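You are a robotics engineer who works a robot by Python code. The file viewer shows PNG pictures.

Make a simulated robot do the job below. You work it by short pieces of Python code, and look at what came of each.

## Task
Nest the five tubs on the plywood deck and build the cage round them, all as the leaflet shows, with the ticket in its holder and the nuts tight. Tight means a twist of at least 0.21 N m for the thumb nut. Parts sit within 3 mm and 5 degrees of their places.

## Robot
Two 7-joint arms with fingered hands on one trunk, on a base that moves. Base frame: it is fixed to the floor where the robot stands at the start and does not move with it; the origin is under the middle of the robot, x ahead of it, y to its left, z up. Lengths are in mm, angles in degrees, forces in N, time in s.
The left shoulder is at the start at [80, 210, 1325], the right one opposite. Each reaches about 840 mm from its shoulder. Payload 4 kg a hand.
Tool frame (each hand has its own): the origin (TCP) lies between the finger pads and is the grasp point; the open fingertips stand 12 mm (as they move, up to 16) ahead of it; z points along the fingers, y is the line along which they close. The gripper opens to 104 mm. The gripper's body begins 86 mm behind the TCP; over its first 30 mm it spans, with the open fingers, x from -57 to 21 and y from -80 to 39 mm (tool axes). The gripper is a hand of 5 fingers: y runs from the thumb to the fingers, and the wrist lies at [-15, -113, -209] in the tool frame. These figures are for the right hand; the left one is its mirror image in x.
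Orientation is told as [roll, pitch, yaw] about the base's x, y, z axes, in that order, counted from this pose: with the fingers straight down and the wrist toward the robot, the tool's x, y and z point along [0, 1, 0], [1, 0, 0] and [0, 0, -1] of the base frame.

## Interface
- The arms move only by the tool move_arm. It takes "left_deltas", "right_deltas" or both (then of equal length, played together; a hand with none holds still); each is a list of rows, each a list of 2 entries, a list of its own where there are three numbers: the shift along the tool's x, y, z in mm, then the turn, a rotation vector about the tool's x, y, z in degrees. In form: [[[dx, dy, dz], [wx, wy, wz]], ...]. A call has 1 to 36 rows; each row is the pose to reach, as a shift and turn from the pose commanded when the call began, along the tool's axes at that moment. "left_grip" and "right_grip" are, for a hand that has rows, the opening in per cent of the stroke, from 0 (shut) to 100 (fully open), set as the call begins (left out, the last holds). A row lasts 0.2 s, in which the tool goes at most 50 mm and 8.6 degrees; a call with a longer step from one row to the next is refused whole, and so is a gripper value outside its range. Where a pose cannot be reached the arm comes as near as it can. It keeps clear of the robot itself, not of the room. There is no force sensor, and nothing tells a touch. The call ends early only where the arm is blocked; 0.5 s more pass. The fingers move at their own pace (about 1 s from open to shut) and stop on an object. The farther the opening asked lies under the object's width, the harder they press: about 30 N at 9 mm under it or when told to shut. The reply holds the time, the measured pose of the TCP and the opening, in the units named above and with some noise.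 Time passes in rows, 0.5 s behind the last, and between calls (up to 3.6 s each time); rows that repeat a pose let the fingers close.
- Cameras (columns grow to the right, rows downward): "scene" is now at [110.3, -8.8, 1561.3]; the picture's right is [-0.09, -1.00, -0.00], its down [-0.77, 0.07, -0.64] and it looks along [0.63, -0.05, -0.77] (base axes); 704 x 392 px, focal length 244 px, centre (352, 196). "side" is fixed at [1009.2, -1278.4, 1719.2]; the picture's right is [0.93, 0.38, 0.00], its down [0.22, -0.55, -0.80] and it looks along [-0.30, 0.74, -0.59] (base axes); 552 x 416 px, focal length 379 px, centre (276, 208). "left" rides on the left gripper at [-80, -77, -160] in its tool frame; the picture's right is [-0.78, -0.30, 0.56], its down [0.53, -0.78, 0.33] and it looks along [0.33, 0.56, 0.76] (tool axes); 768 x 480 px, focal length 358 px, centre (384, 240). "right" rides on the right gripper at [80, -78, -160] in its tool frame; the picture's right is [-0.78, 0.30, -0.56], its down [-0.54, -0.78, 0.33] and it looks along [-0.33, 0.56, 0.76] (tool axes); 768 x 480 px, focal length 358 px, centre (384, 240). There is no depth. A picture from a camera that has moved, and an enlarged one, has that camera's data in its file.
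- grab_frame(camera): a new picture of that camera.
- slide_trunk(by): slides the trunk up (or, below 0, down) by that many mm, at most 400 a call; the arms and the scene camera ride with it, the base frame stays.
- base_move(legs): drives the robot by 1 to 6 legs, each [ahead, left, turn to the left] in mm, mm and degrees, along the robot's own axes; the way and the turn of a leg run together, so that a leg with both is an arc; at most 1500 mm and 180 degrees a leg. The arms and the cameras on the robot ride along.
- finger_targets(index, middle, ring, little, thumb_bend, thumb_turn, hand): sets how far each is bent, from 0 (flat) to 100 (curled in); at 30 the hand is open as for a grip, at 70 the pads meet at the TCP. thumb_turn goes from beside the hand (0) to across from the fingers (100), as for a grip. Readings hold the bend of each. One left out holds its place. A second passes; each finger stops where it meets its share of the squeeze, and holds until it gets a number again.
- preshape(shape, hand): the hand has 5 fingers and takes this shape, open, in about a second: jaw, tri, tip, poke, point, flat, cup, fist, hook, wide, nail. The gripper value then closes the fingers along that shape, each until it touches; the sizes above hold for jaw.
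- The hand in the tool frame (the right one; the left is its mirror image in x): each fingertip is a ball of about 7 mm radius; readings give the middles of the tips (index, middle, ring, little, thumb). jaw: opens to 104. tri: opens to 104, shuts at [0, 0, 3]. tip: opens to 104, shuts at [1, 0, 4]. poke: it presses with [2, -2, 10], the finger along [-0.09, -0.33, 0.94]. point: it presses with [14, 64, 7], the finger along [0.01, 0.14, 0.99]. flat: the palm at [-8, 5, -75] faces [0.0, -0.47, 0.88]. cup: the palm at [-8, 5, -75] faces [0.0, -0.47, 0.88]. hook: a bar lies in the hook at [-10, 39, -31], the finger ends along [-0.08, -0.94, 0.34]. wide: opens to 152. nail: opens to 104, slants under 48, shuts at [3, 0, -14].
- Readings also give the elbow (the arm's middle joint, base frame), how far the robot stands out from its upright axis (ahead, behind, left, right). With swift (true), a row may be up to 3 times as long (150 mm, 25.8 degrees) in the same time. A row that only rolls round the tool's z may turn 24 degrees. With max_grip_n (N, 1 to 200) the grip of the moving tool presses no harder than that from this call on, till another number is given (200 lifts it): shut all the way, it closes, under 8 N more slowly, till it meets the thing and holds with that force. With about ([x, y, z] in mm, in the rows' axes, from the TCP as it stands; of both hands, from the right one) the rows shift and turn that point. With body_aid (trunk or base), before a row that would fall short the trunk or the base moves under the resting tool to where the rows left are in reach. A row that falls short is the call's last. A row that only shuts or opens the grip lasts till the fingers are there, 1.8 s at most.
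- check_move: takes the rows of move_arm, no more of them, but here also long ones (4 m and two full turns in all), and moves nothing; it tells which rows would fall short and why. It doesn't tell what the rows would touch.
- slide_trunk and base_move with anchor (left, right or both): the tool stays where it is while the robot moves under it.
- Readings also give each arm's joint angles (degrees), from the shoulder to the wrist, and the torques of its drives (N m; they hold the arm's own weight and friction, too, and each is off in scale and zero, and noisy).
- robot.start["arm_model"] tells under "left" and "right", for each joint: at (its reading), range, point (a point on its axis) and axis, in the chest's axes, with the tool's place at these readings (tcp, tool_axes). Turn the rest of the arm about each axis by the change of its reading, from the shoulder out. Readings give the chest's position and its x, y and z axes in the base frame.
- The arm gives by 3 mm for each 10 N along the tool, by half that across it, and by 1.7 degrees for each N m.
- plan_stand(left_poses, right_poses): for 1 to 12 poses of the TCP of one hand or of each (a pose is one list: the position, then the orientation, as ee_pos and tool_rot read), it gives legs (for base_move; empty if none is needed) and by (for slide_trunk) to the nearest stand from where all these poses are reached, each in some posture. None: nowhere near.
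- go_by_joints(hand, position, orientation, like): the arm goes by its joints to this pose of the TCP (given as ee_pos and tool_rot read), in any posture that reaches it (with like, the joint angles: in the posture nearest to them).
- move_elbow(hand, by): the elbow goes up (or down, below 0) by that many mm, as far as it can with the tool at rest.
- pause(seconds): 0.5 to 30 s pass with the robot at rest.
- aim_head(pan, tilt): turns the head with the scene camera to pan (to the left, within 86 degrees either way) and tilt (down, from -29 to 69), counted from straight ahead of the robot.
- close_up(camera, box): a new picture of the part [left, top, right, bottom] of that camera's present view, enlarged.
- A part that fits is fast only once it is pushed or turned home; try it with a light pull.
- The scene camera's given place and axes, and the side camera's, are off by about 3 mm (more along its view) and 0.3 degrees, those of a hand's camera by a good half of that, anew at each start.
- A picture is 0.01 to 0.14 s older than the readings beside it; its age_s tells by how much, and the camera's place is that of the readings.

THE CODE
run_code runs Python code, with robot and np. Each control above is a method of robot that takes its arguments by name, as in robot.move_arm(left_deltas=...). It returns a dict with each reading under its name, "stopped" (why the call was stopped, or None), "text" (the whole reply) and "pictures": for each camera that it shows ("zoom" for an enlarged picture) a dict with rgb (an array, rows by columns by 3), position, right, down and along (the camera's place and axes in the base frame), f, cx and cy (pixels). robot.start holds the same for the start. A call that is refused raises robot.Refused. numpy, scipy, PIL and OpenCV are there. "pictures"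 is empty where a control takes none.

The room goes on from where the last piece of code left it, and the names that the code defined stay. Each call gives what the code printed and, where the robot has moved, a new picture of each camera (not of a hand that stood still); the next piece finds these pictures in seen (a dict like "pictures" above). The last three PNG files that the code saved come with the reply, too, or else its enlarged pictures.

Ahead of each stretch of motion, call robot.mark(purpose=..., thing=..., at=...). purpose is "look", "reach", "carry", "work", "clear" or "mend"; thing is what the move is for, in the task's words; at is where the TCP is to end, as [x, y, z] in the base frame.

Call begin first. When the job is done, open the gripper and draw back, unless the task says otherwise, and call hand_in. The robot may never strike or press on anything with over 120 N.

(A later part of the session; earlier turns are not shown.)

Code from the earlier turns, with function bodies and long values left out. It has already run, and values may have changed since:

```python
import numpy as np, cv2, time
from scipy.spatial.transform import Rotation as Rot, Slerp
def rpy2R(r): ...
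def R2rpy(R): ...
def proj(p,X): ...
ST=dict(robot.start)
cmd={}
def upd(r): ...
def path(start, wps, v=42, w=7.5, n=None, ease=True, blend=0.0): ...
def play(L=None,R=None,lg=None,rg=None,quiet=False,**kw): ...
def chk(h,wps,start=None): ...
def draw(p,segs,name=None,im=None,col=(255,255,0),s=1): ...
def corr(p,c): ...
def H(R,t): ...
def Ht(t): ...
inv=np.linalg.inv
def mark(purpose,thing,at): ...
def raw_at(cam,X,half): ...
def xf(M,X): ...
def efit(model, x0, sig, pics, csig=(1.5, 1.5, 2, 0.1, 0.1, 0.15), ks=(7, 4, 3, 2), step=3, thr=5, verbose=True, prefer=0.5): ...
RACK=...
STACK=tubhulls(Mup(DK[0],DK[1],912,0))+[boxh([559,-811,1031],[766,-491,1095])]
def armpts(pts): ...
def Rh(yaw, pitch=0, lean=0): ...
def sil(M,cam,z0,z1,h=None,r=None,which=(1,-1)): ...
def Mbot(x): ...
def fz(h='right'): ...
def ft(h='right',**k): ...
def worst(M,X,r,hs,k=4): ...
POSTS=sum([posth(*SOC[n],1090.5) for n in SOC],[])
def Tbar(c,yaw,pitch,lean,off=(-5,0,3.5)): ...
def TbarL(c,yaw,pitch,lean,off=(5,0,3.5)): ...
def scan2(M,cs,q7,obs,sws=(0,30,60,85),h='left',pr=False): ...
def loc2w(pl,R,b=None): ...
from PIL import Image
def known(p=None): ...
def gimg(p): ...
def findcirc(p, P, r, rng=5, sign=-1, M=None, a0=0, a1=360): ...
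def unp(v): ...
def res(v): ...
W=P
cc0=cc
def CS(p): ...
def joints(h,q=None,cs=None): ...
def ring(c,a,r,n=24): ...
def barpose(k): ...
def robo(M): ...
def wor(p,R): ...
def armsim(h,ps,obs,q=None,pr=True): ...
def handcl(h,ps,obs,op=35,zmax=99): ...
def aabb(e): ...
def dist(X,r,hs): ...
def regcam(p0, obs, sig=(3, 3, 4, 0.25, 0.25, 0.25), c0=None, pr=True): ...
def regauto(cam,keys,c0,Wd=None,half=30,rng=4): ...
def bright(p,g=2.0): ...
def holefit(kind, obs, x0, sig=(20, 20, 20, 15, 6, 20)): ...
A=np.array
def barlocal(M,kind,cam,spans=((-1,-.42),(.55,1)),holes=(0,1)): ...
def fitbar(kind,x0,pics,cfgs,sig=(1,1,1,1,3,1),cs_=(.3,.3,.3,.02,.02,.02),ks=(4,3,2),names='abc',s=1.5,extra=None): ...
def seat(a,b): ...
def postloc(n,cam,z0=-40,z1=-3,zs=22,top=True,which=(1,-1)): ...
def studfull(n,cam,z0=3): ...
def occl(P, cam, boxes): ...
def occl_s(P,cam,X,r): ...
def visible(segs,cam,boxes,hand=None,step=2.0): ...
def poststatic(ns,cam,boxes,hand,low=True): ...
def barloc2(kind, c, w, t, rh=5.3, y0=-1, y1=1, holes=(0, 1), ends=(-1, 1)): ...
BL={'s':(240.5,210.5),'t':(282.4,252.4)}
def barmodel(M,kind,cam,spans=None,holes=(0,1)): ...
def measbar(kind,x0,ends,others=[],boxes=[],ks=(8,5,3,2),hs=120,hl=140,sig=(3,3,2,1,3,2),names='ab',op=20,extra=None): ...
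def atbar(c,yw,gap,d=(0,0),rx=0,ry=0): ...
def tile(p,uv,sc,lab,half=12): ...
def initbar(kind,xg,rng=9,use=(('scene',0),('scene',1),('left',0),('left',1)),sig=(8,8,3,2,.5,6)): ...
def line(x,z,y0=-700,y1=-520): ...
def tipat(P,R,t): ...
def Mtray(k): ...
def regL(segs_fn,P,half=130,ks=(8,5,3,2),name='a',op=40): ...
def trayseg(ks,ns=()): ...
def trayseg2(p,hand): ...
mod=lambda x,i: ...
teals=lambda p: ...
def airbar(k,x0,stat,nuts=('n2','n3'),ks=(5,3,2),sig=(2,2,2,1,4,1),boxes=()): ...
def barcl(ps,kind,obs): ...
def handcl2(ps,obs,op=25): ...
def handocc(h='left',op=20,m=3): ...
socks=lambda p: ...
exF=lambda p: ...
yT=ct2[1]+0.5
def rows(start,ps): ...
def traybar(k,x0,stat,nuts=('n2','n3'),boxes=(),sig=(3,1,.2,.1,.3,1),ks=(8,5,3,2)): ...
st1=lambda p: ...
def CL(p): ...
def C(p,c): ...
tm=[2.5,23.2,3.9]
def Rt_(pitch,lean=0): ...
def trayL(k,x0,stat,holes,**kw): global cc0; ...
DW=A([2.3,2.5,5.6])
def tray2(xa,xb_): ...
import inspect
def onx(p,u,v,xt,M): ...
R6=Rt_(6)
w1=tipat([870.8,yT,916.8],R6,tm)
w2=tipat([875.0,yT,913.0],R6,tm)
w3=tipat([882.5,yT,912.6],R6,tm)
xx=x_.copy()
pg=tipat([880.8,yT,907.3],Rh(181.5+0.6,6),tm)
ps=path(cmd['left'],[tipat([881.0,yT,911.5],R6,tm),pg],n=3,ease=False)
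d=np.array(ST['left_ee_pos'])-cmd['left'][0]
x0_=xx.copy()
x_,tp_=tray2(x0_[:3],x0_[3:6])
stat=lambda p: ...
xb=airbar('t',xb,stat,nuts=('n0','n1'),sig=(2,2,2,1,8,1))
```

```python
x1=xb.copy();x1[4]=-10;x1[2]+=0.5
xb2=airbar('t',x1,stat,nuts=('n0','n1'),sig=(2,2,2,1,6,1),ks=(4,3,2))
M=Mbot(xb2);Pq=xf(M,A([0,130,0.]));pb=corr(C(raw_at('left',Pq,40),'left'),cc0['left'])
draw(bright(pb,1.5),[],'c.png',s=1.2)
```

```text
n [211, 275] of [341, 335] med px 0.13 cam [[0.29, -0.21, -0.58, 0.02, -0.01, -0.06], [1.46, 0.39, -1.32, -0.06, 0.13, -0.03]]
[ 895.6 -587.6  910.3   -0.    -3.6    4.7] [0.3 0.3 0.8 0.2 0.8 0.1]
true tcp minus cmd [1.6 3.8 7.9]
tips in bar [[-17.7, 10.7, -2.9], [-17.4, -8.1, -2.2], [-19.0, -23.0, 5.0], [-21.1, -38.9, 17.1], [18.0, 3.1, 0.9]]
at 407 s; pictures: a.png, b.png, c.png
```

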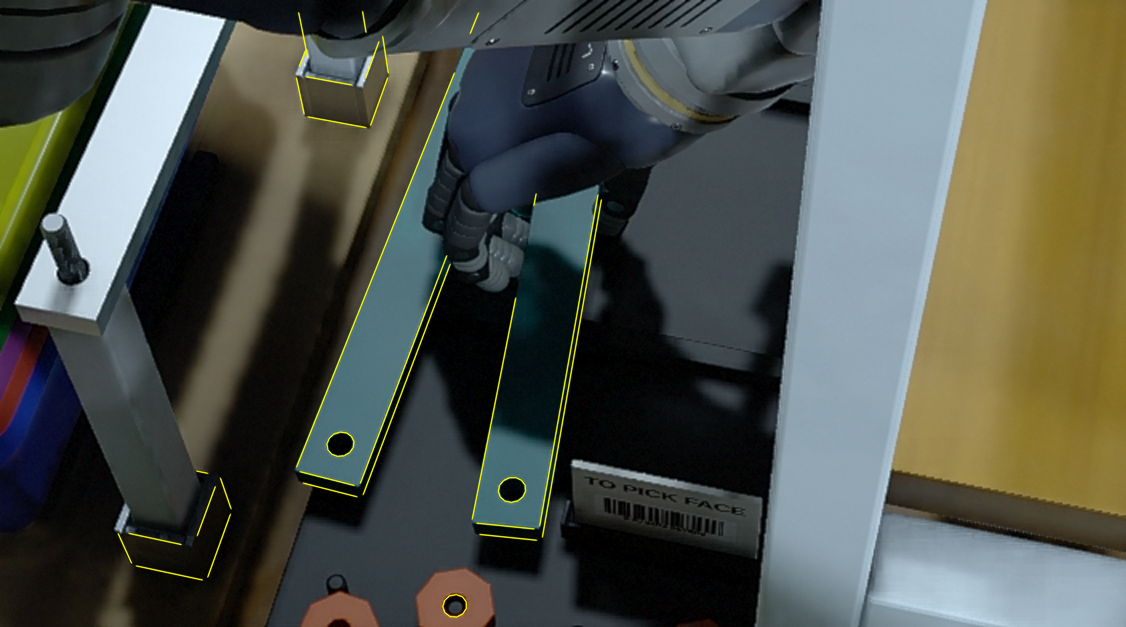

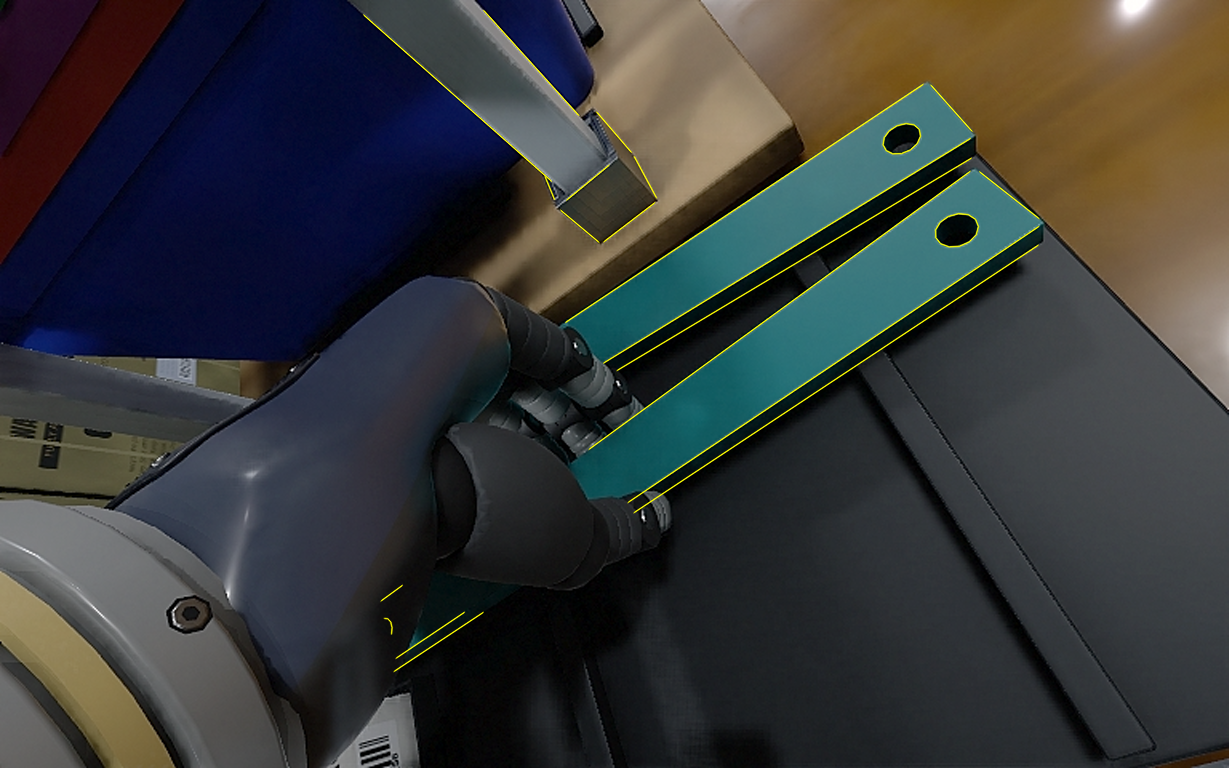

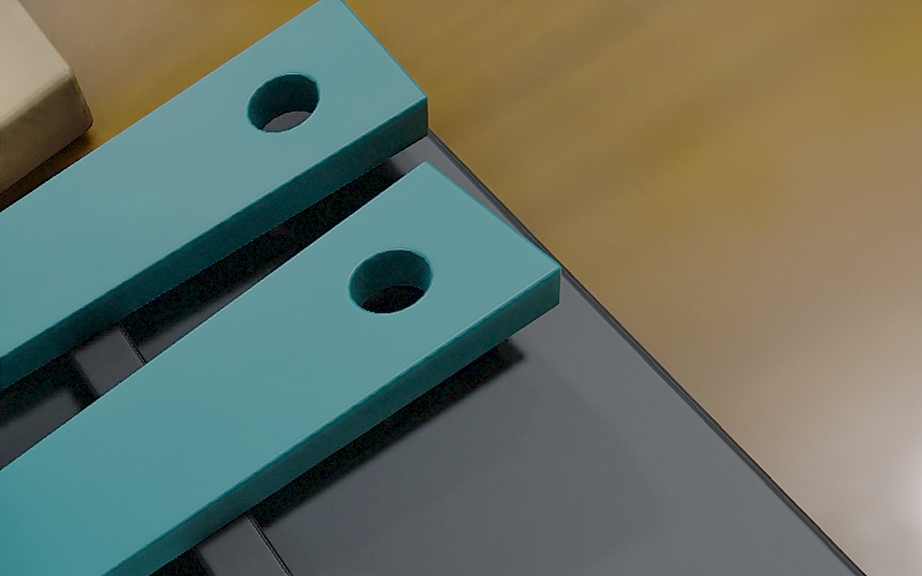

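```python
xb=xb2
Mtrue=H(rpy2R(ST['left_tool_rot']),cmd['left'][0]+A([1.6,3.8,7.9]))
GB=inv(Mbot(xb))@Mtrue
print(GB.round(2))
cL,ywL=seat('FL','NL');print(cL,ywL)
tgt=atbar(cL,ywL,8);print(tgt[0],R2rpy(tgt[1]))
w=[(A([895.,-588.3,920]),Rh(180,8.5)),(A([882.,-589,950]),Rh(178,9.5)),(A([878.,-590,1050]),Rh(177,9.5)),(A([868.,-590,1150]),Rh(172,8))]
ps=path(cmd['left'],w[:1],n=2,ease=False)+path(w[0],w[1:2],n=2,ease=False)+path(w[1],w[2:],v=40)
armsim('left',ps,RACK);print(handcl('left',ps,RACK),handcl('left',ps,POSTS),handcl('left',ps,STACK))
ps2=path(ps[-1],[(tgt[0]+[0,0,15],tgt[1]),tgt])
armsim('left',ps+ps2,RACK+STACK);print(handcl('left',ps2,RACK+POSTS+STACK))
r=chk('left',ps[3::2]+ps2[::2]+[tgt])
```

```text
[[-0.1 -1.   0.   7.6]
 [-1.   0.1 -0.   2.5]
 [-0.  -0.  -1.   5.2]
 [ 0.   0.   0.   1. ]]
[ 662.6 -546.  1126.9] -90.10381941405002
[ 662.8 -556.1 1139.5] [-0.   1.9 87. ]
[(31, -7), (32, -5), (29, -2), (26, 6), (22, 7), (18, 11), (14, 30), (11, 56), (10, 85), (9, 66), (11, 56)] [  34.   86.  -96.   77.   67. -104.  134.] elbow [ 698. -780. 1407.] wrist [ 951. -614. 1379.]
[-7, -6, -3, 5, 6, 10, 29, 53, 73, 66, 56] [55, 51, 45, 39, 38, 37, 36, 38, 42, 51, 56] [82, 78, 71, 64, 63, 61, 59, 55, 65, 81, 87]
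[(31, -7), (32, -5), (29, -2), (26, 6), (22, 7), (18, 11), (14, 30), (11, 56), (10, 85), (9, 66), (11, 56), (15, 64), (19, 80), (23, 98), (27, 119), (31, 141), (35, 165), (40, 191), (39, 218), (36, 223), (33, 225), (31, 226), (30, 227), (30, 213)] [ 77.  72. -84.  79.  66. -58.   9.] elbow [ 568. -952. 1332.] wrist [ 644. -659. 1358.]
[48, 34, 22, 18, 19, 28, 40, 51, 52, 52, 53, 54, 39]
every row is in reach
left fingertips at the last pose, as now bent (base frame): [[669.0, -532.0, 1133.0], [650.0, -532.0, 1133.0], [635.0, -531.0, 1140.0], [619.0, -529.0, 1152.0], [661.0, -567.0, 1137.0]]
at 407 s; pictures: scene, side
```

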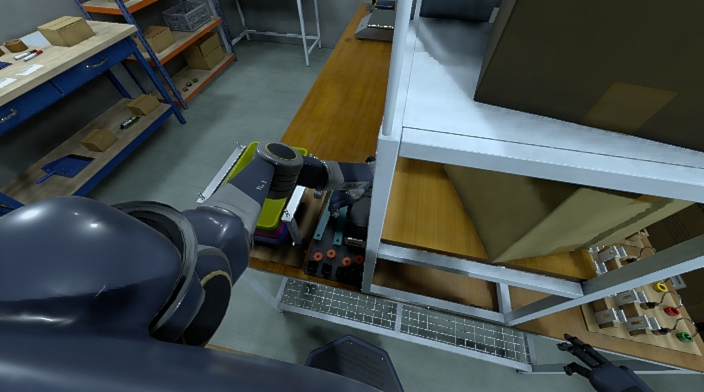

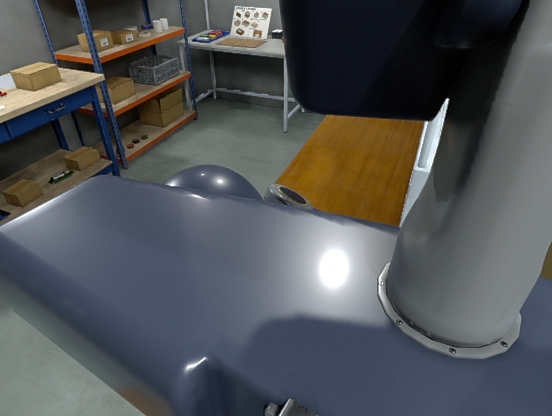

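```python
print(barcl(ps,'t',RACK+POSTS+STACK),barcl(ps2,'t',RACK+POSTS+STACK))
mark('carry','teal bar',tgt[0])
r=play(L=ps);print(fz('left'),ST['left_fingertips'],ST['left_bend'])
M=wor(*cmd['left'])@inv(GB);xg=np.r_[M[:3,3],Rot.from_matrix(M[:3,:3]).as_euler('xyz',degrees=True)];print(xg.round(1))
pa=CS(raw_at('scene',xg[:3],170));pb=corr(C(raw_at('left',xg[:3],170),'left'),cc0['left'])
draw(pa,barmodel(M,'t',pa),'a.png',s=1.5);draw(pb,barmodel(M,'t',pb),'b.png',s=1.5)
```

```text
[77, 76, 70, 65, 64, 63, 62, 59, 54, 55, 56] [43, 38, 30, 21, 19, 20, 21, 21, 22, 22, 22, 22, 7]
left pos [865.7, -591.0, 1150.0] rot [-0.1, 8.2, 172.0] w 21.6 | cmd [ 868. -590. 1150.] [  0.   8. 172.] q [34.3, 92.1, -103.4, 78.9, 74.6, -98.1, 136.5] elbow [695.9, -777.3, 1442.9]
 tq [-0.5, 14.14, 3.33, 0.34, -0.55, -0.79, 0.03] defl [-2.3, -1.0, 0.0] [[-7.1, 24.6, 6.8], [12.7, 25.0, 8.2], [28.7, 27.5, 0.2], [42.8, 26.2, -12.9], [2.6, -9.9, 2.0]] [53.0, 53.0, 55.0, 58.0, 68.0, 100.0]
[ 863.1 -589.4 1149.7   -0.3   -6.1   -5.1]
at 409 s; pictures: scene, left, side, a.png, b.png
```

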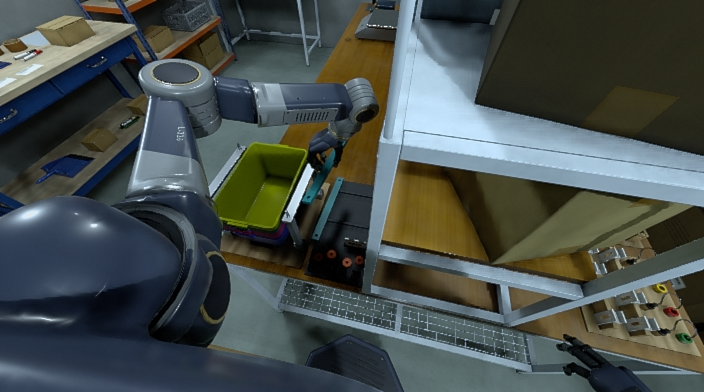

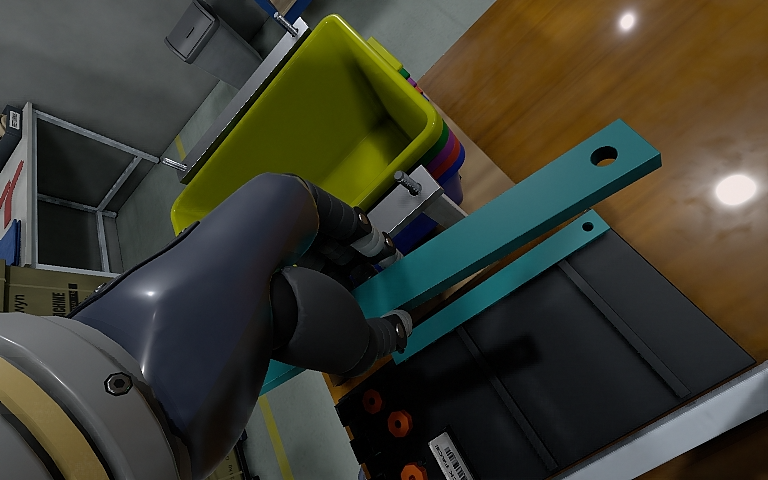

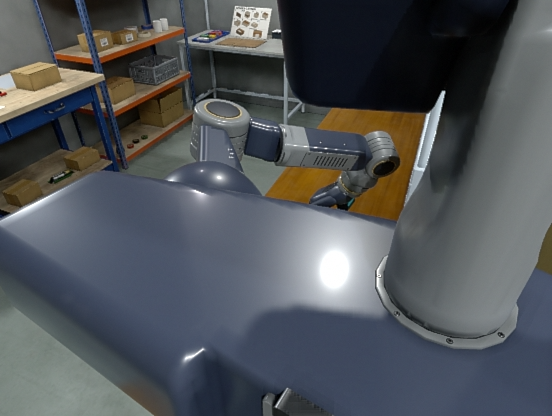

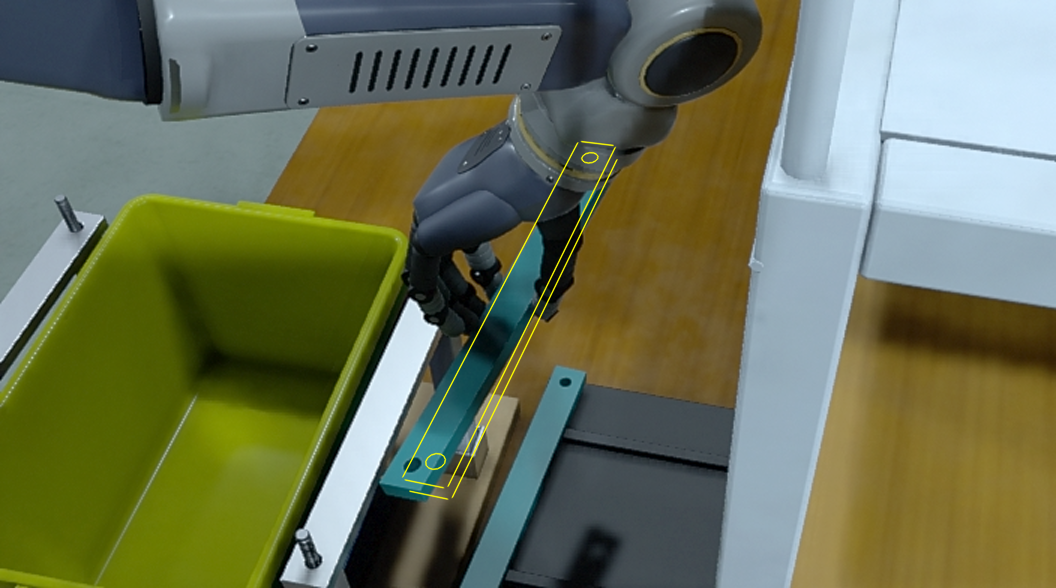

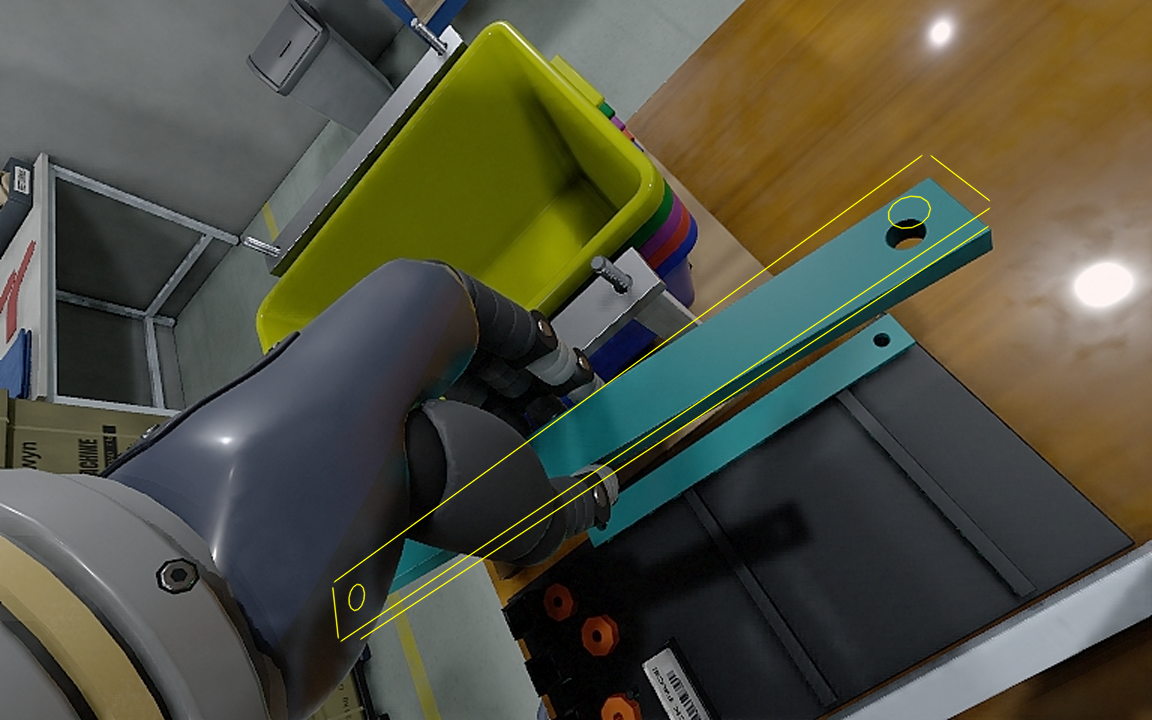

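```python
obs=[(pa,A([0,-BL['t'][1]/2,5]),A([412.5,465])/1.5),(pb,A([0,BL['t'][1]/2,5]),A([906,234])/1.5),(pb,A([-13,BL['t'][0]/2,5]),A([928,177])/1.5),(pb,A([13,BL['t'][0]/2,5]),A([991,230])/1.5),(pb,A([13,BL['t'][0]/2,-5]),A([992,249])/1.5),(pa,A([-13,-BL['t'][0]/2,5]),A([381,483])/1.5)]
x1=holefit('t',obs,xg,sig=(3,3,3,5,10,8));print(x1.round(1))
stat2=lambda p:sum([studfull(k,p) for k in('FL','FR','NL')],[])+barmodel(Mbot(np.r_[xx[3],xx[4],909.2,0,0,xx[5]]),'t',p)
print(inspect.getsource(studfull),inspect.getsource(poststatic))
```

```text
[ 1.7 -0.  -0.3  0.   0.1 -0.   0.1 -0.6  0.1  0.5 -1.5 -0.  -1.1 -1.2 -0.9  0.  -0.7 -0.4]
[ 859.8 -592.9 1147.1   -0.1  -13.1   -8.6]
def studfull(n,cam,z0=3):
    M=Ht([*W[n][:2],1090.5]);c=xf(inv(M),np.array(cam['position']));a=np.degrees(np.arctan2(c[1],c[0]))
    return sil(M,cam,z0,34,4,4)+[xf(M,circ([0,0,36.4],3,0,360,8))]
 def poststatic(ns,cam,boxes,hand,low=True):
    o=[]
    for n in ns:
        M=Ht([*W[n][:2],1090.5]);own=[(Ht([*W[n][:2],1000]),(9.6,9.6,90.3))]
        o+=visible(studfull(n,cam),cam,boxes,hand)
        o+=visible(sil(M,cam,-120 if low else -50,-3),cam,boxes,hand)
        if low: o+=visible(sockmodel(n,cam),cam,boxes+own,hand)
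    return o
at 409 s; pictures: none, as the robot has not moved
```

```python
stat2=lambda p:sum([studfull(k,p) for k in('FL','FR','NL')],[])+barmodel(Mbot(np.r_[xx[3],xx[4],909.2,0,0,xx[5]]),'t',p)
xb=airbar('t',x1,stat2,nuts=('n0','n1'),sig=(2,2,2,1,4,1),ks=(5,3,2))
print(upd(robot.grab_frame(camera='left')).get('left_fingertips'))
```

```text
n [182, 228] of [330, 401] med px 0.23 cam [[2.18, 0.55, -0.34, -0.0, 0.02, 0.01], [0.69, -1.21, -2.13, -0.34, 0.31, 0.11]]
[ 861.1 -591.  1146.2    1.1  -13.1   -9.2] [0.4 0.5 1.  0.3 0.6 0.2]
true tcp minus cmd [0.4 2.3 3.7]
tips in bar [[-17.0, 11.1, 1.0], [-17.1, -8.7, -0.2], [-18.5, -24.7, 8.2], [-15.8, -38.6, 21.3], [18.0, 2.1, 2.9]]
None
at 409 s; pictures: a.png, b.png
```

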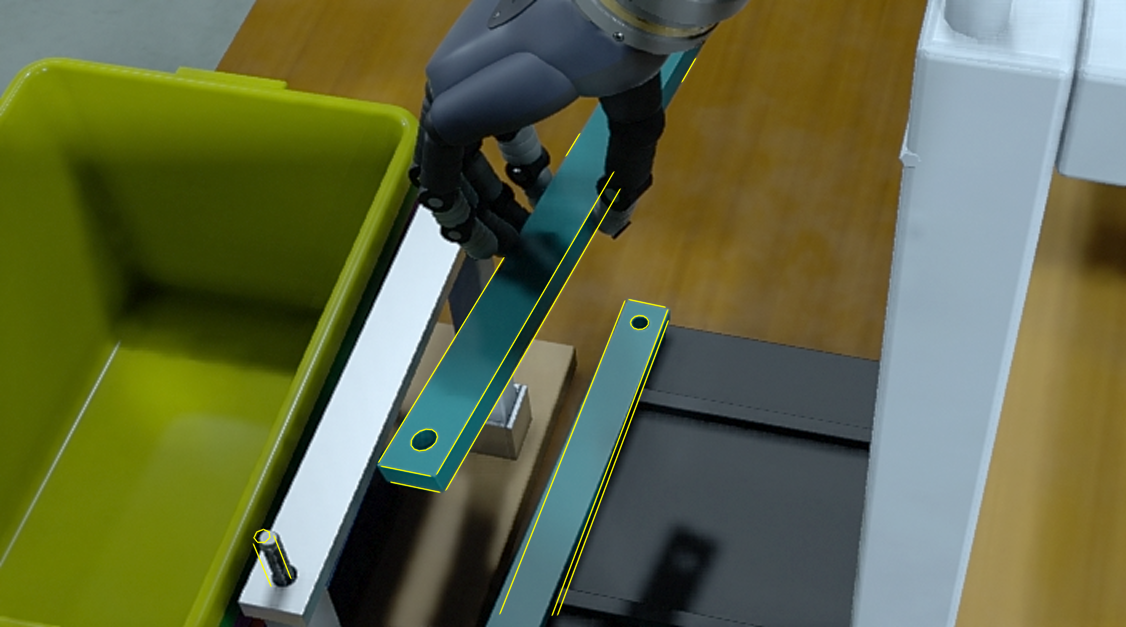

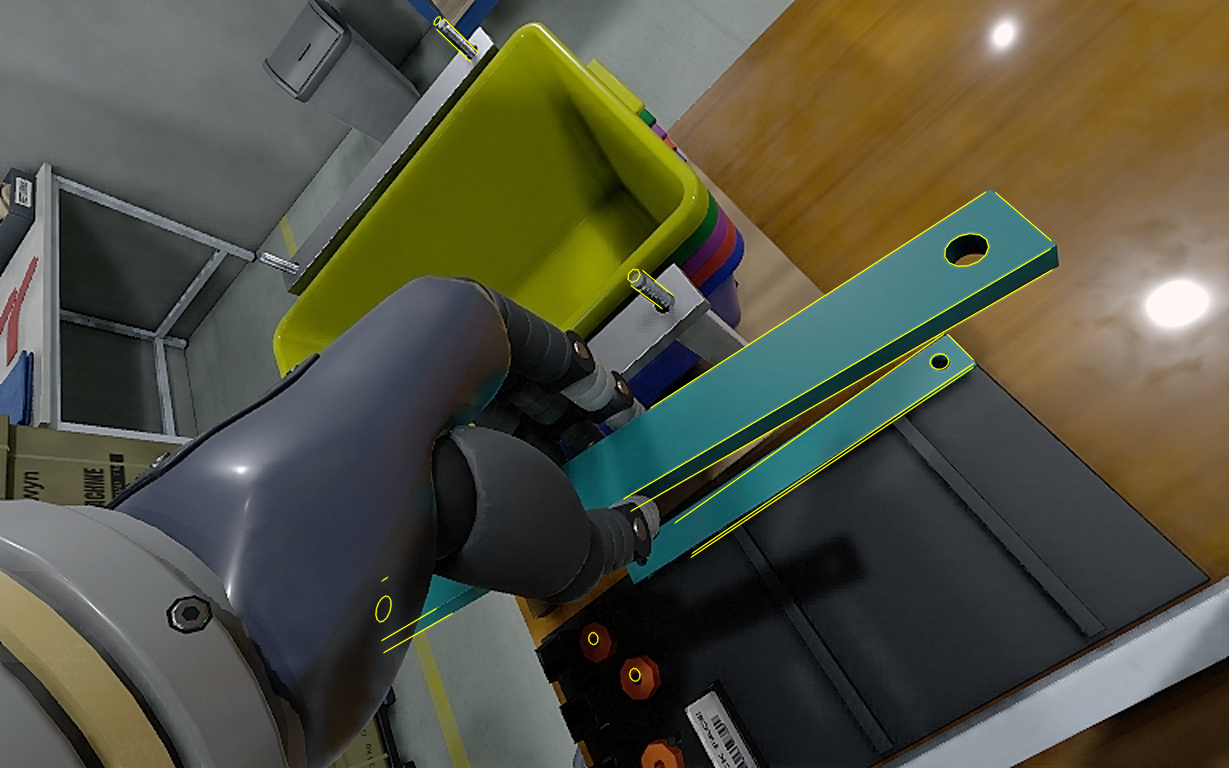

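```python
xb_=(xb+x1)/2
GB=inv(Mbot(xb_))@wor(*cmd['left'])
tgt=atbar(cL,ywL,9);print(tgt[0],R2rpy(tgt[1]))
ps2=path(cmd['left'],[(tgt[0]+[4,-1,14],tgt[1])],w=7.5)
ps2+=path(ps2[-1],[tgt],n=2,ease=False)
armsim('left',ps2,RACK+STACK);print(handcl('left',ps2,RACK+POSTS+STACK),barcl(ps2,'t',RACK+POSTS+STACK))
mark('carry','teal bar',tgt[0])
r=play(L=ps2);print(fz('left'),ST['left_fingertips'],ST['left_bend'])
M=wor(*cmd['left'])@inv(GB);xg=np.r_[M[:3,3],Rot.from_matrix(M[:3,:3]).as_euler('xyz',degrees=True)];print(xg.round(1))
pa=CS(raw_at('scene',xg[:3],150));pb=corr(C(raw_at('left',xg[:3],170),'left'),cc0['left'])
st=lambda p:sum([studfull(k,p) for k in('FL','FR','NL','NR')],[])
draw(pa,barmodel(M,'t',pa)+st(pa),'a.png',s=1.6);draw(pb,barmodel(M,'t',pb)+st(pb),'b.png',s=1.5)
```

```text
[ 666.3 -559.4 1141.9] [ 0.3 -5.1 90.7]
[(18, 64), (21, 79), (24, 97), (28, 117), (32, 140), (36, 165), (40, 191), (37, 219), (32, 222), (29, 220), (26, 219), (25, 218), (25, 211), (25, 204)] [ 82.  70. -87.  88.  57. -52.  19.] elbow [ 562. -977. 1324.] wrist [ 656. -689. 1346.]
[48, 34, 23, 19, 22, 31, 43, 53, 53, 53, 54, 54, 47, 40] [34, 35, 26, 18, 17, 19, 21, 22, 23, 23, 21, 22, 15, 8]
left pos [664.4, -560.6, 1143.3] rot [0.0, -5.2, 91.0] w 21.6 | cmd [ 666.3 -559.4 1141.9] [ 0.3 -5.1 90.7] q [76.6, 100.0, -118.6, 88.1, 73.8, -24.0, 39.1] elbow [562.3, -942.9, 1488.5]
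 tq [-0.88, 14.05, 5.11, -0.49, -0.27, 1.18, -0.1] defl [-1.9, -1.2, 1.4] [[-7.1, 24.6, 6.8], [12.7, 25.0, 8.2], [28.7, 27.5, 0.2], [42.8, 26.2, -12.9], [2.6, -9.9, 2.0]] [53.0, 53.0, 55.0, 58.0, 68.0, 100.0]
[ 662.6 -546.  1140.9    0.     0.   -90.1]
at 413 s; pictures: scene, left, side, a.png, b.png
```

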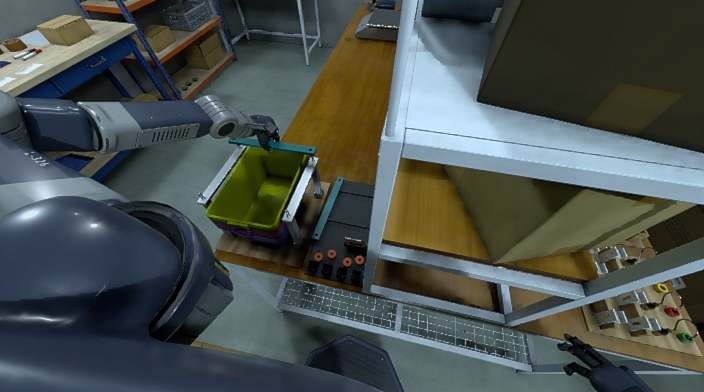

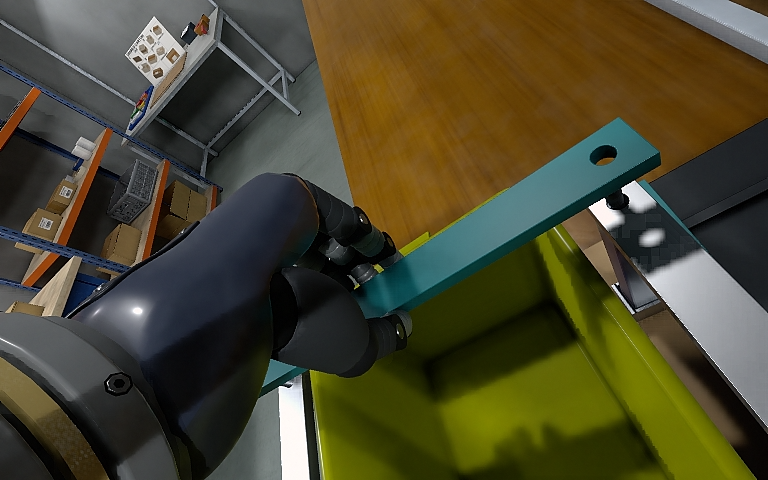

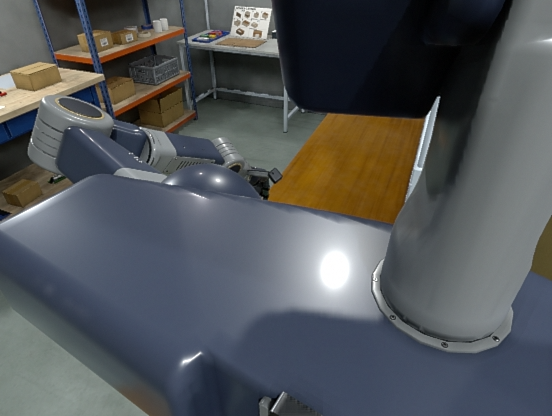

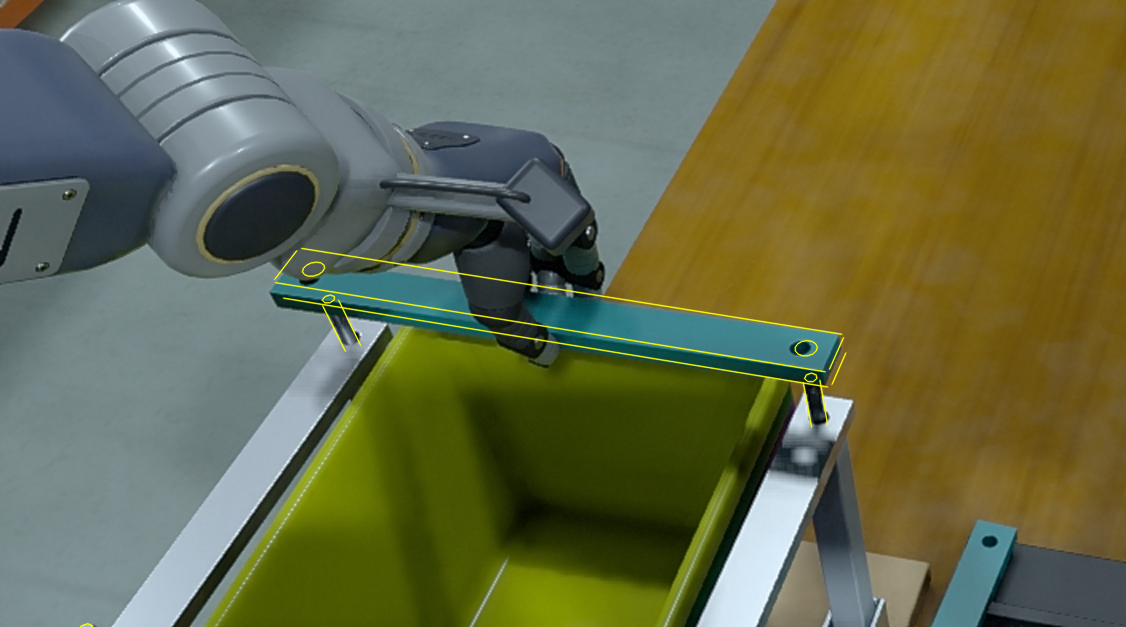

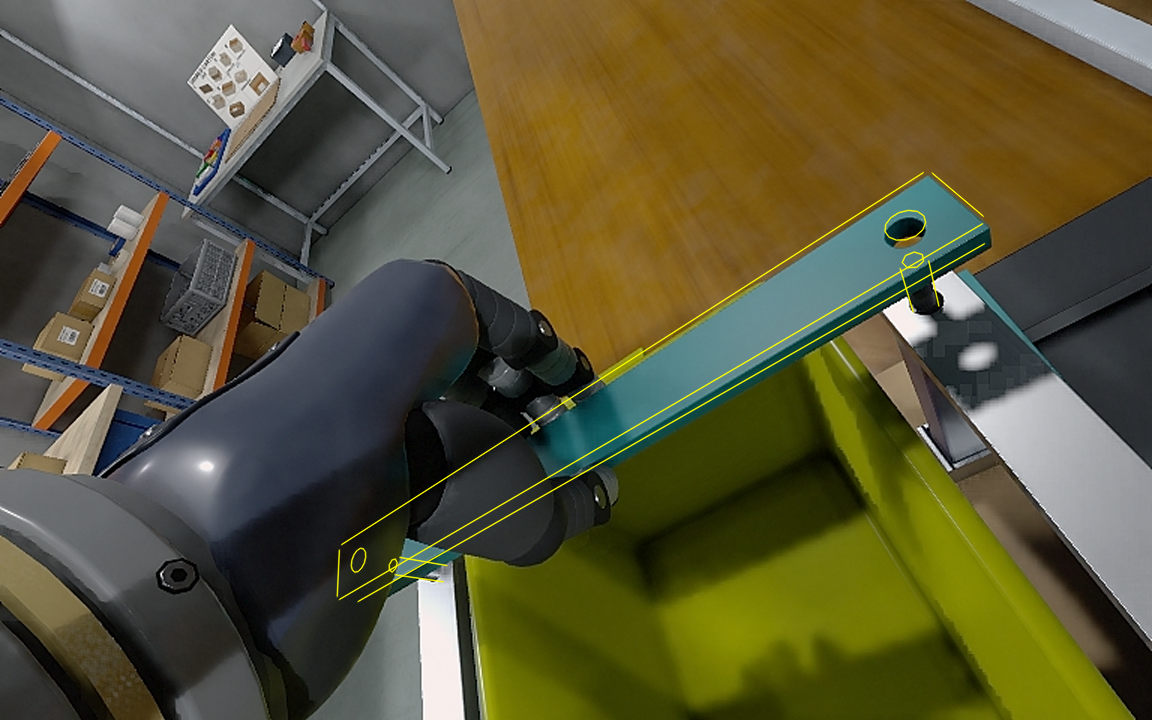

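```python
_handocc=handocc
def handocc(h='left',op=20,m=3):
    X,r=_handocc(h,op,m);pts,ax=joints(h);Aa,ra=armpts(pts+DW)
    return np.vstack([X,Aa,xf(wor(*cmd[h]),A([[-80 if h=='left' else 80,-77,-160.]]))[:0]]),np.r_[r,ra-8]
Lh=BL['t'][0]/2;Hh_=BL['t'][1]/2
obs=[(pa,A([0,Hh_,5]),A([802,347])/1.6),(pb,A([0,Hh_,5]),A([905,233])/1.5),(pb,A([-13,Lh,5]),A([927,176])/1.5),(pb,A([13,Lh,5]),A([991,229])/1.5),(pb,A([13,Lh,-5]),A([992,248])/1.5),(pa,A([13,-Lh,5]),A([270,292])/1.6),(pa,A([13,-Lh,-5]),A([277,306])/1.6)]
x1=holefit('t',obs,xg,sig=(3,3,3,2,3,3));print(x1.round(1))
xb=measbar('t',x1,('FL','NL'),others=['FR','NR'],hs=150,hl=150,ks=(5,3,2))
```

```text
[-1.5  3.2 -0.4 -0.5  0.8 -1.2 -0.9 -1.  -0.3 -0.2 -0.9 -0.9  0.8  0.7 -0.5 -0.9 -0.3  0.5  0.2  0. ]
[ 661.  -548.8 1139.9    1.     0.6  -90.1]
n [187, 145] of [235, 238] med px 0.12 cam [[-0.07, 0.17, -0.27, -0.01, -0.01, 0.0], [-0.34, -0.23, -0.68, 0.06, 0.04, -0.1]]
n [186, 150] of [236, 238] med px 0.12 cam [[0.05, -0.19, -0.13, 0.0, -0.0, -0.01], [-0.32, 0.0, -0.63, -0.0, -0.02, -0.03]]
FL hole - stud [-1.12, -3.63, 12.4]
NL hole - stud [-1.54, -4.08, 6.27]
pose [661.16, -549.85, 1141.25, 1.39, -0.03, -90.0] sd [0.3, 0.51, 0.77, 0.25, 0.55, 0.22]
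at 413 s; pictures: a.png, b.png
```

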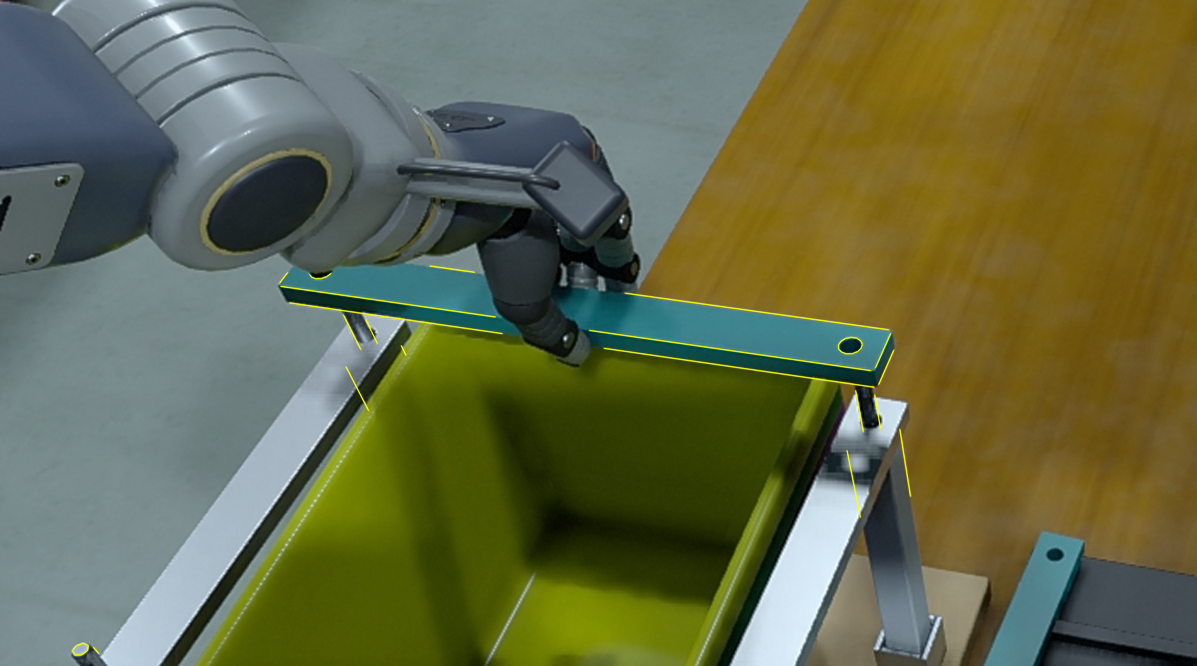

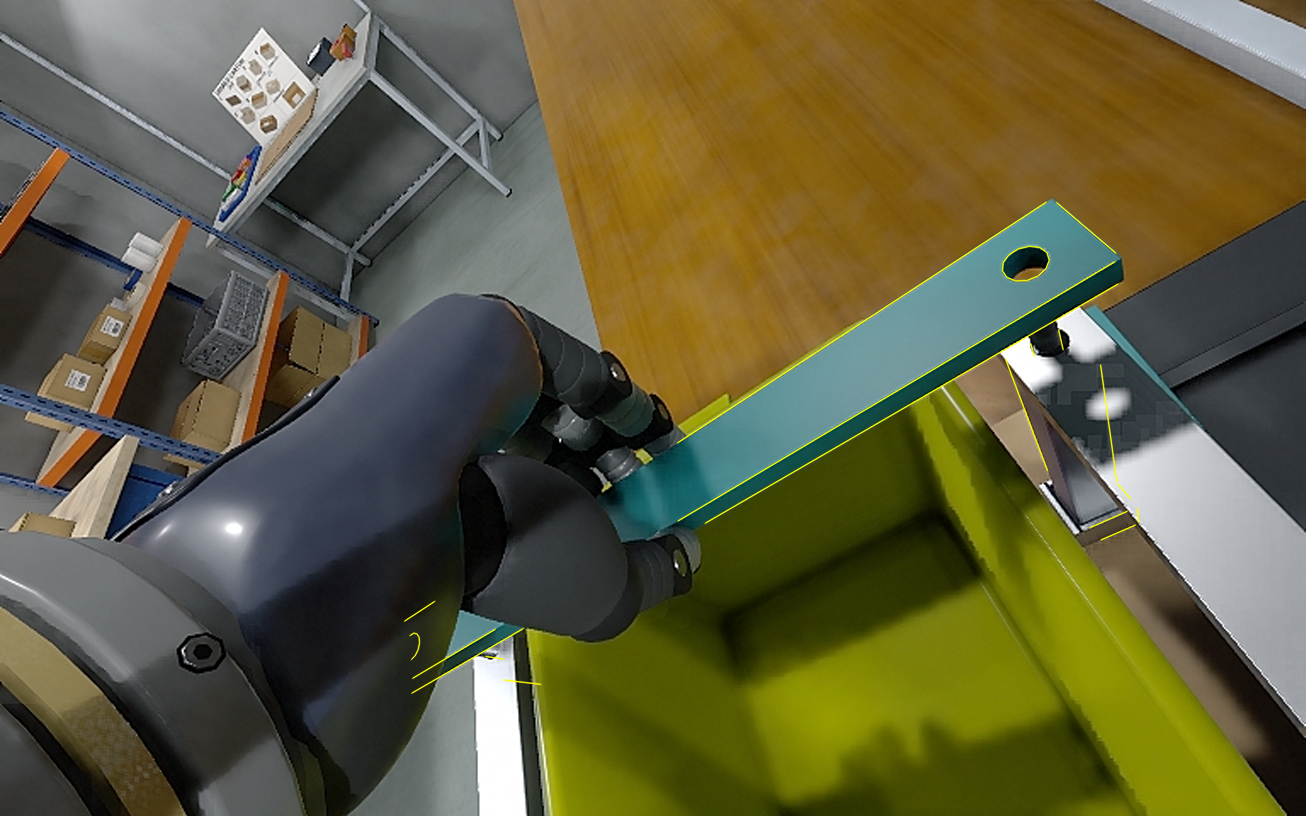

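```python
cN,ywN=seat('NL','NR');cF,ywF=seat('FL','FR')
SB=A([[cN[0],cN[1],ywN],[cF[0],cF[1],ywF]])
Ms=lambda v:Mbot(np.r_[v[0],v[1],1095.8,0,0,v[2]])
pa=CS(raw_at('scene',[662,-650,1100],190));hand=handocc();bb=(Mbot(xb),(14,Lh+1,6))
loc=[[xf(inv(Ms(v)),S) for S in visible(barmodel(Ms(v),'s',pa),pa,[bb],hand)] for v in SB]
ex=visible(sum([studfull(k,pa,12) for k in('FL','FR','NL','NR')],[]),pa,[bb],hand)
mod=lambda x,i:sum([[xf(Ms(x[3*k:3*k+3]),S) for S in loc[k]] for k in range(2)],[])+ex
x,pp,sd=efit(mod,SB.ravel(),[1,1,.3]*2,[pa],csig=(1,1,1,.04,.04,.08),ks=(4,3,2),step=3);print(x.round(2),SB.round(2),sd.round(2))
draw(pp[0],mod(x,0),'c.png',s=1.7);SB=x.reshape(2,3)
steel=lambda p:sum([barmodel(Ms(v),'s',p) for v in SB],[])
SBX=[(Ms(v),(13,BL['s'][0]/2,5)) for v in SB]
xb=measbar('t',xb,('FL','NL'),others=['FR','NR'],hs=170,hl=190,ks=(4,3,2),extra=steel,boxes=SBX)
```

```text
n [462] of [617] med px 0.31 cam [[-0.06, -0.17, -0.24, 0.02, -0.01, -0.06]]
[ 536.3 -650.4   -0.7  788.5 -651.7   -0.3] [[ 536.3 -651.1   -0.2]
 [ 787.9 -651.4   -0.4]] [0.4 0.5 0.1 0.4 0.5 0.1]
n [479, 257] of [563, 319] med px 0.17 cam [[-0.02, -0.17, -0.42, 0.01, -0.0, -0.07], [-0.51, -0.96, 0.6, -0.08, 0.15, -0.17]]
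n [480, 254] of [564, 316] med px 0.16 cam [[0.07, -0.03, -0.14, 0.01, -0.0, -0.03], [-0.27, -0.18, 0.1, -0.05, 0.05, -0.01]]
FL hole - stud [-1.45, -2.8, 11.92]
NL hole - stud [-1.88, -3.99, 6.02]
pose [660.83, -549.36, 1140.88, 1.34, -0.25, -89.84] sd [0.19, 0.47, 0.48, 0.23, 0.56, 0.2]
at 413 s; pictures: c.png, a.png, b.png
```

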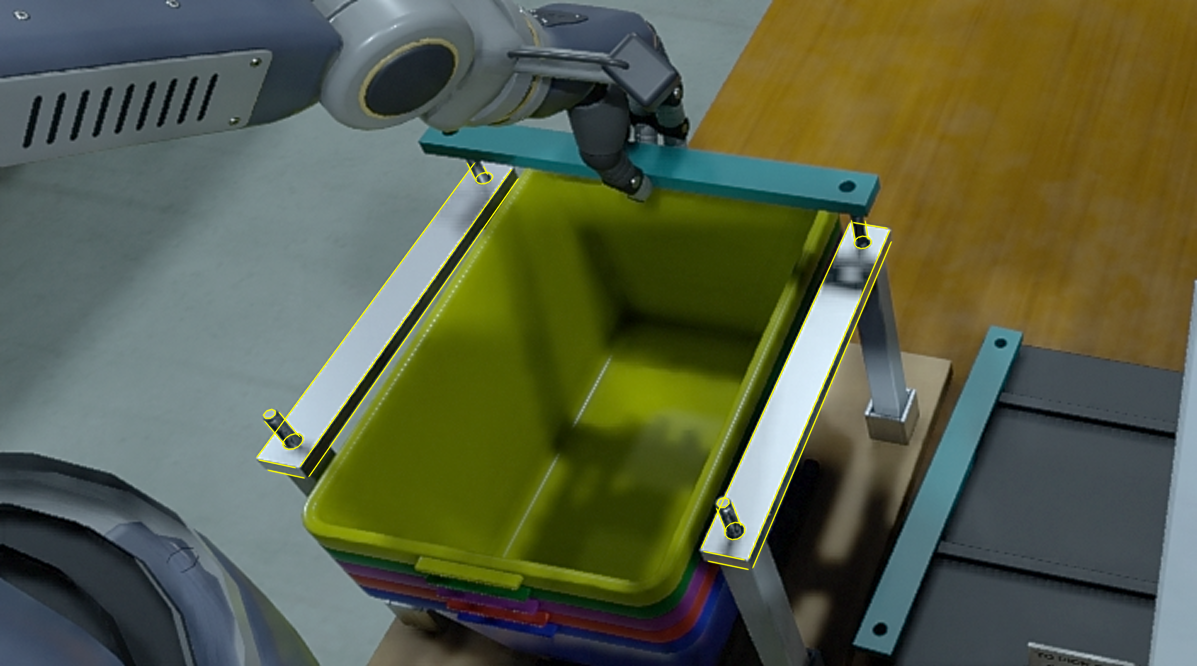

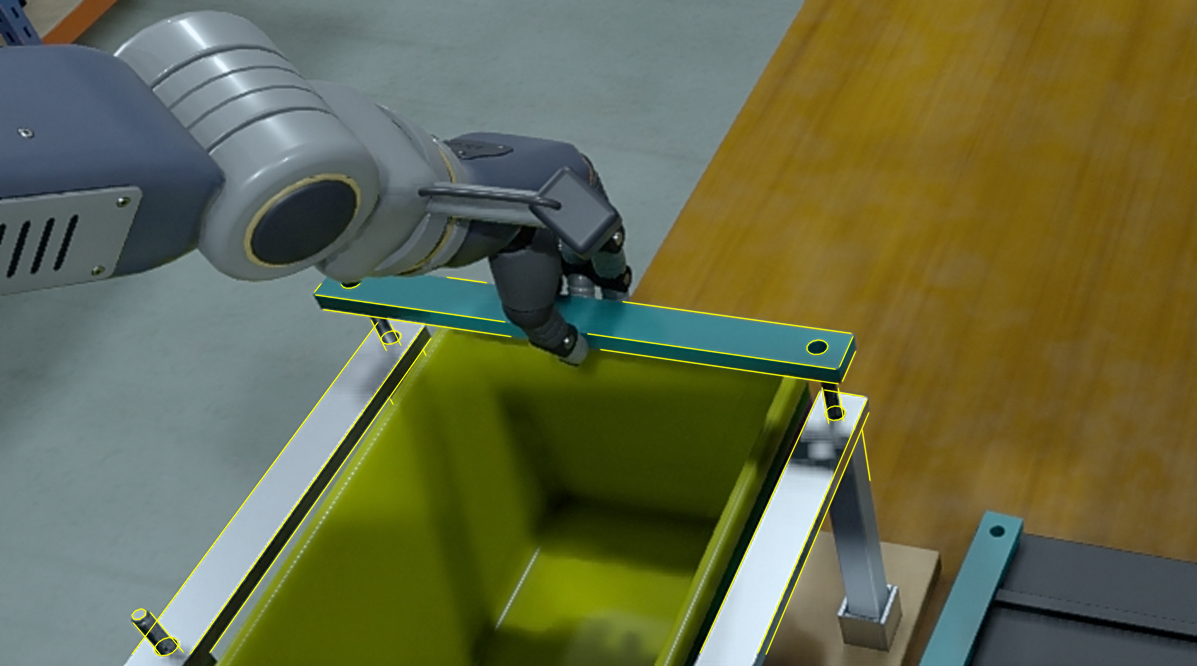

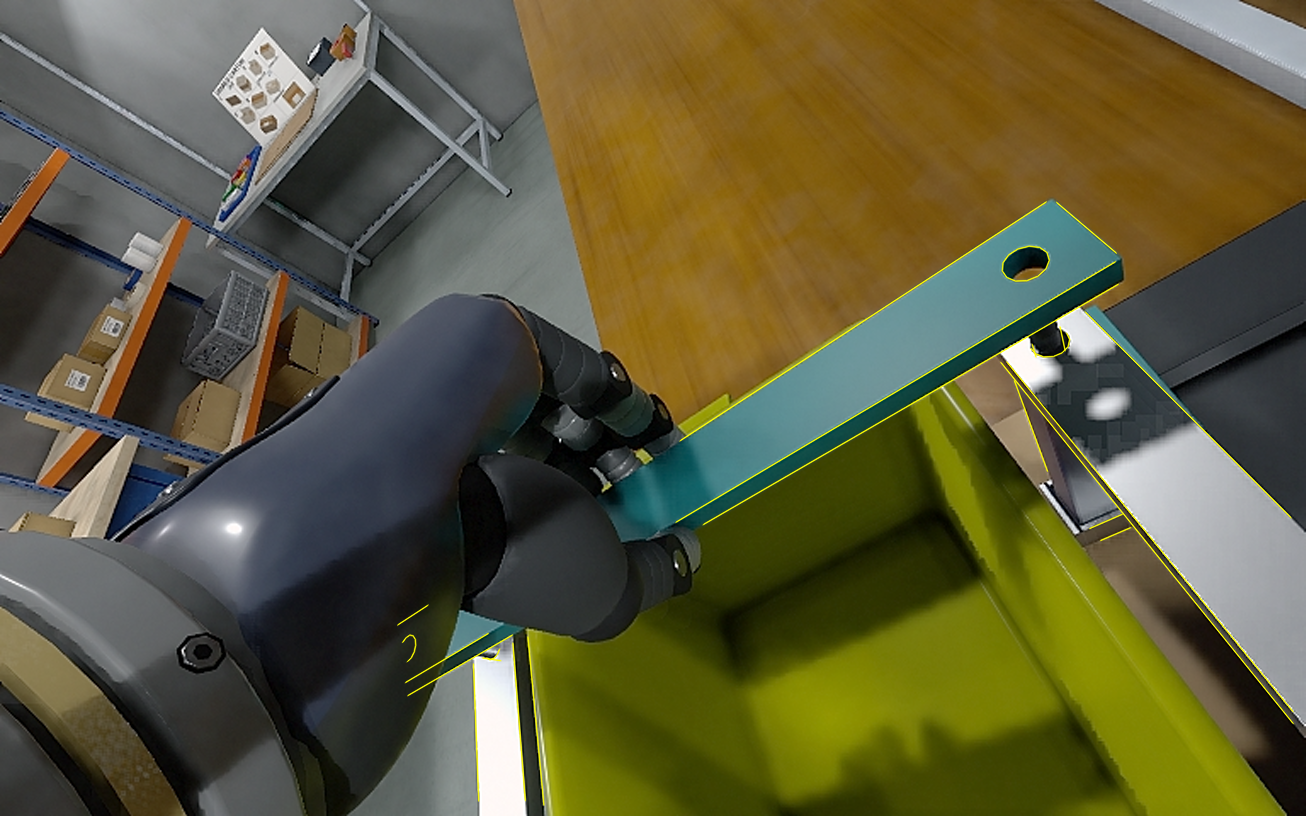

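```python
def crop(p,P,half,S=560,segs=[],g=1.3):
    uv=proj(p,P);sc=p['f']/((P-p['position'])@p['along']);h=half*sc;k=S/(2*h)
    Mx=np.float32([[k,0,-(uv[0]-h)*k+.5*k-.5],[0,k,-(uv[1]-h)*k+.5*k-.5]])
    im=cv2.warpAffine((255*(p['rgb']/255.)**(1/g)).astype('uint8'),Mx,(S,S),flags=cv2.INTER_CUBIC)
    q=dict(p);q['rgb']=im;q['f']=p['f']*k;q['cx']=(p['cx']-(uv[0]-h))*k;q['cy']=(p['cy']-(uv[1]-h))*k
    return q,draw(q,segs,im=im.copy())
ims=[]
for k in('NL','FL'):
    P=W[k]-[0,0,10];p=CS(raw_at('scene',P,30));q,im=crop(p,P,38,segs=studfull(k,p,10)+barmodel(Mbot(xb),'t',p));ims.append(im)
Image.fromarray(np.hstack(ims)).save('a.png')
ims=[]
for k in('NL','FL'):
    P=W[k]-[0,0,10];p=C(raw_at('left',P,40),'left');q,im=crop(p,P,38,segs=studfull(k,p,10)+barmodel(Mbot(xb),'t',p));ims.append(im)
Image.fromarray(np.hstack(ims)).save('b.png')
```

```text
at 413 s; pictures: a.png, b.png
```

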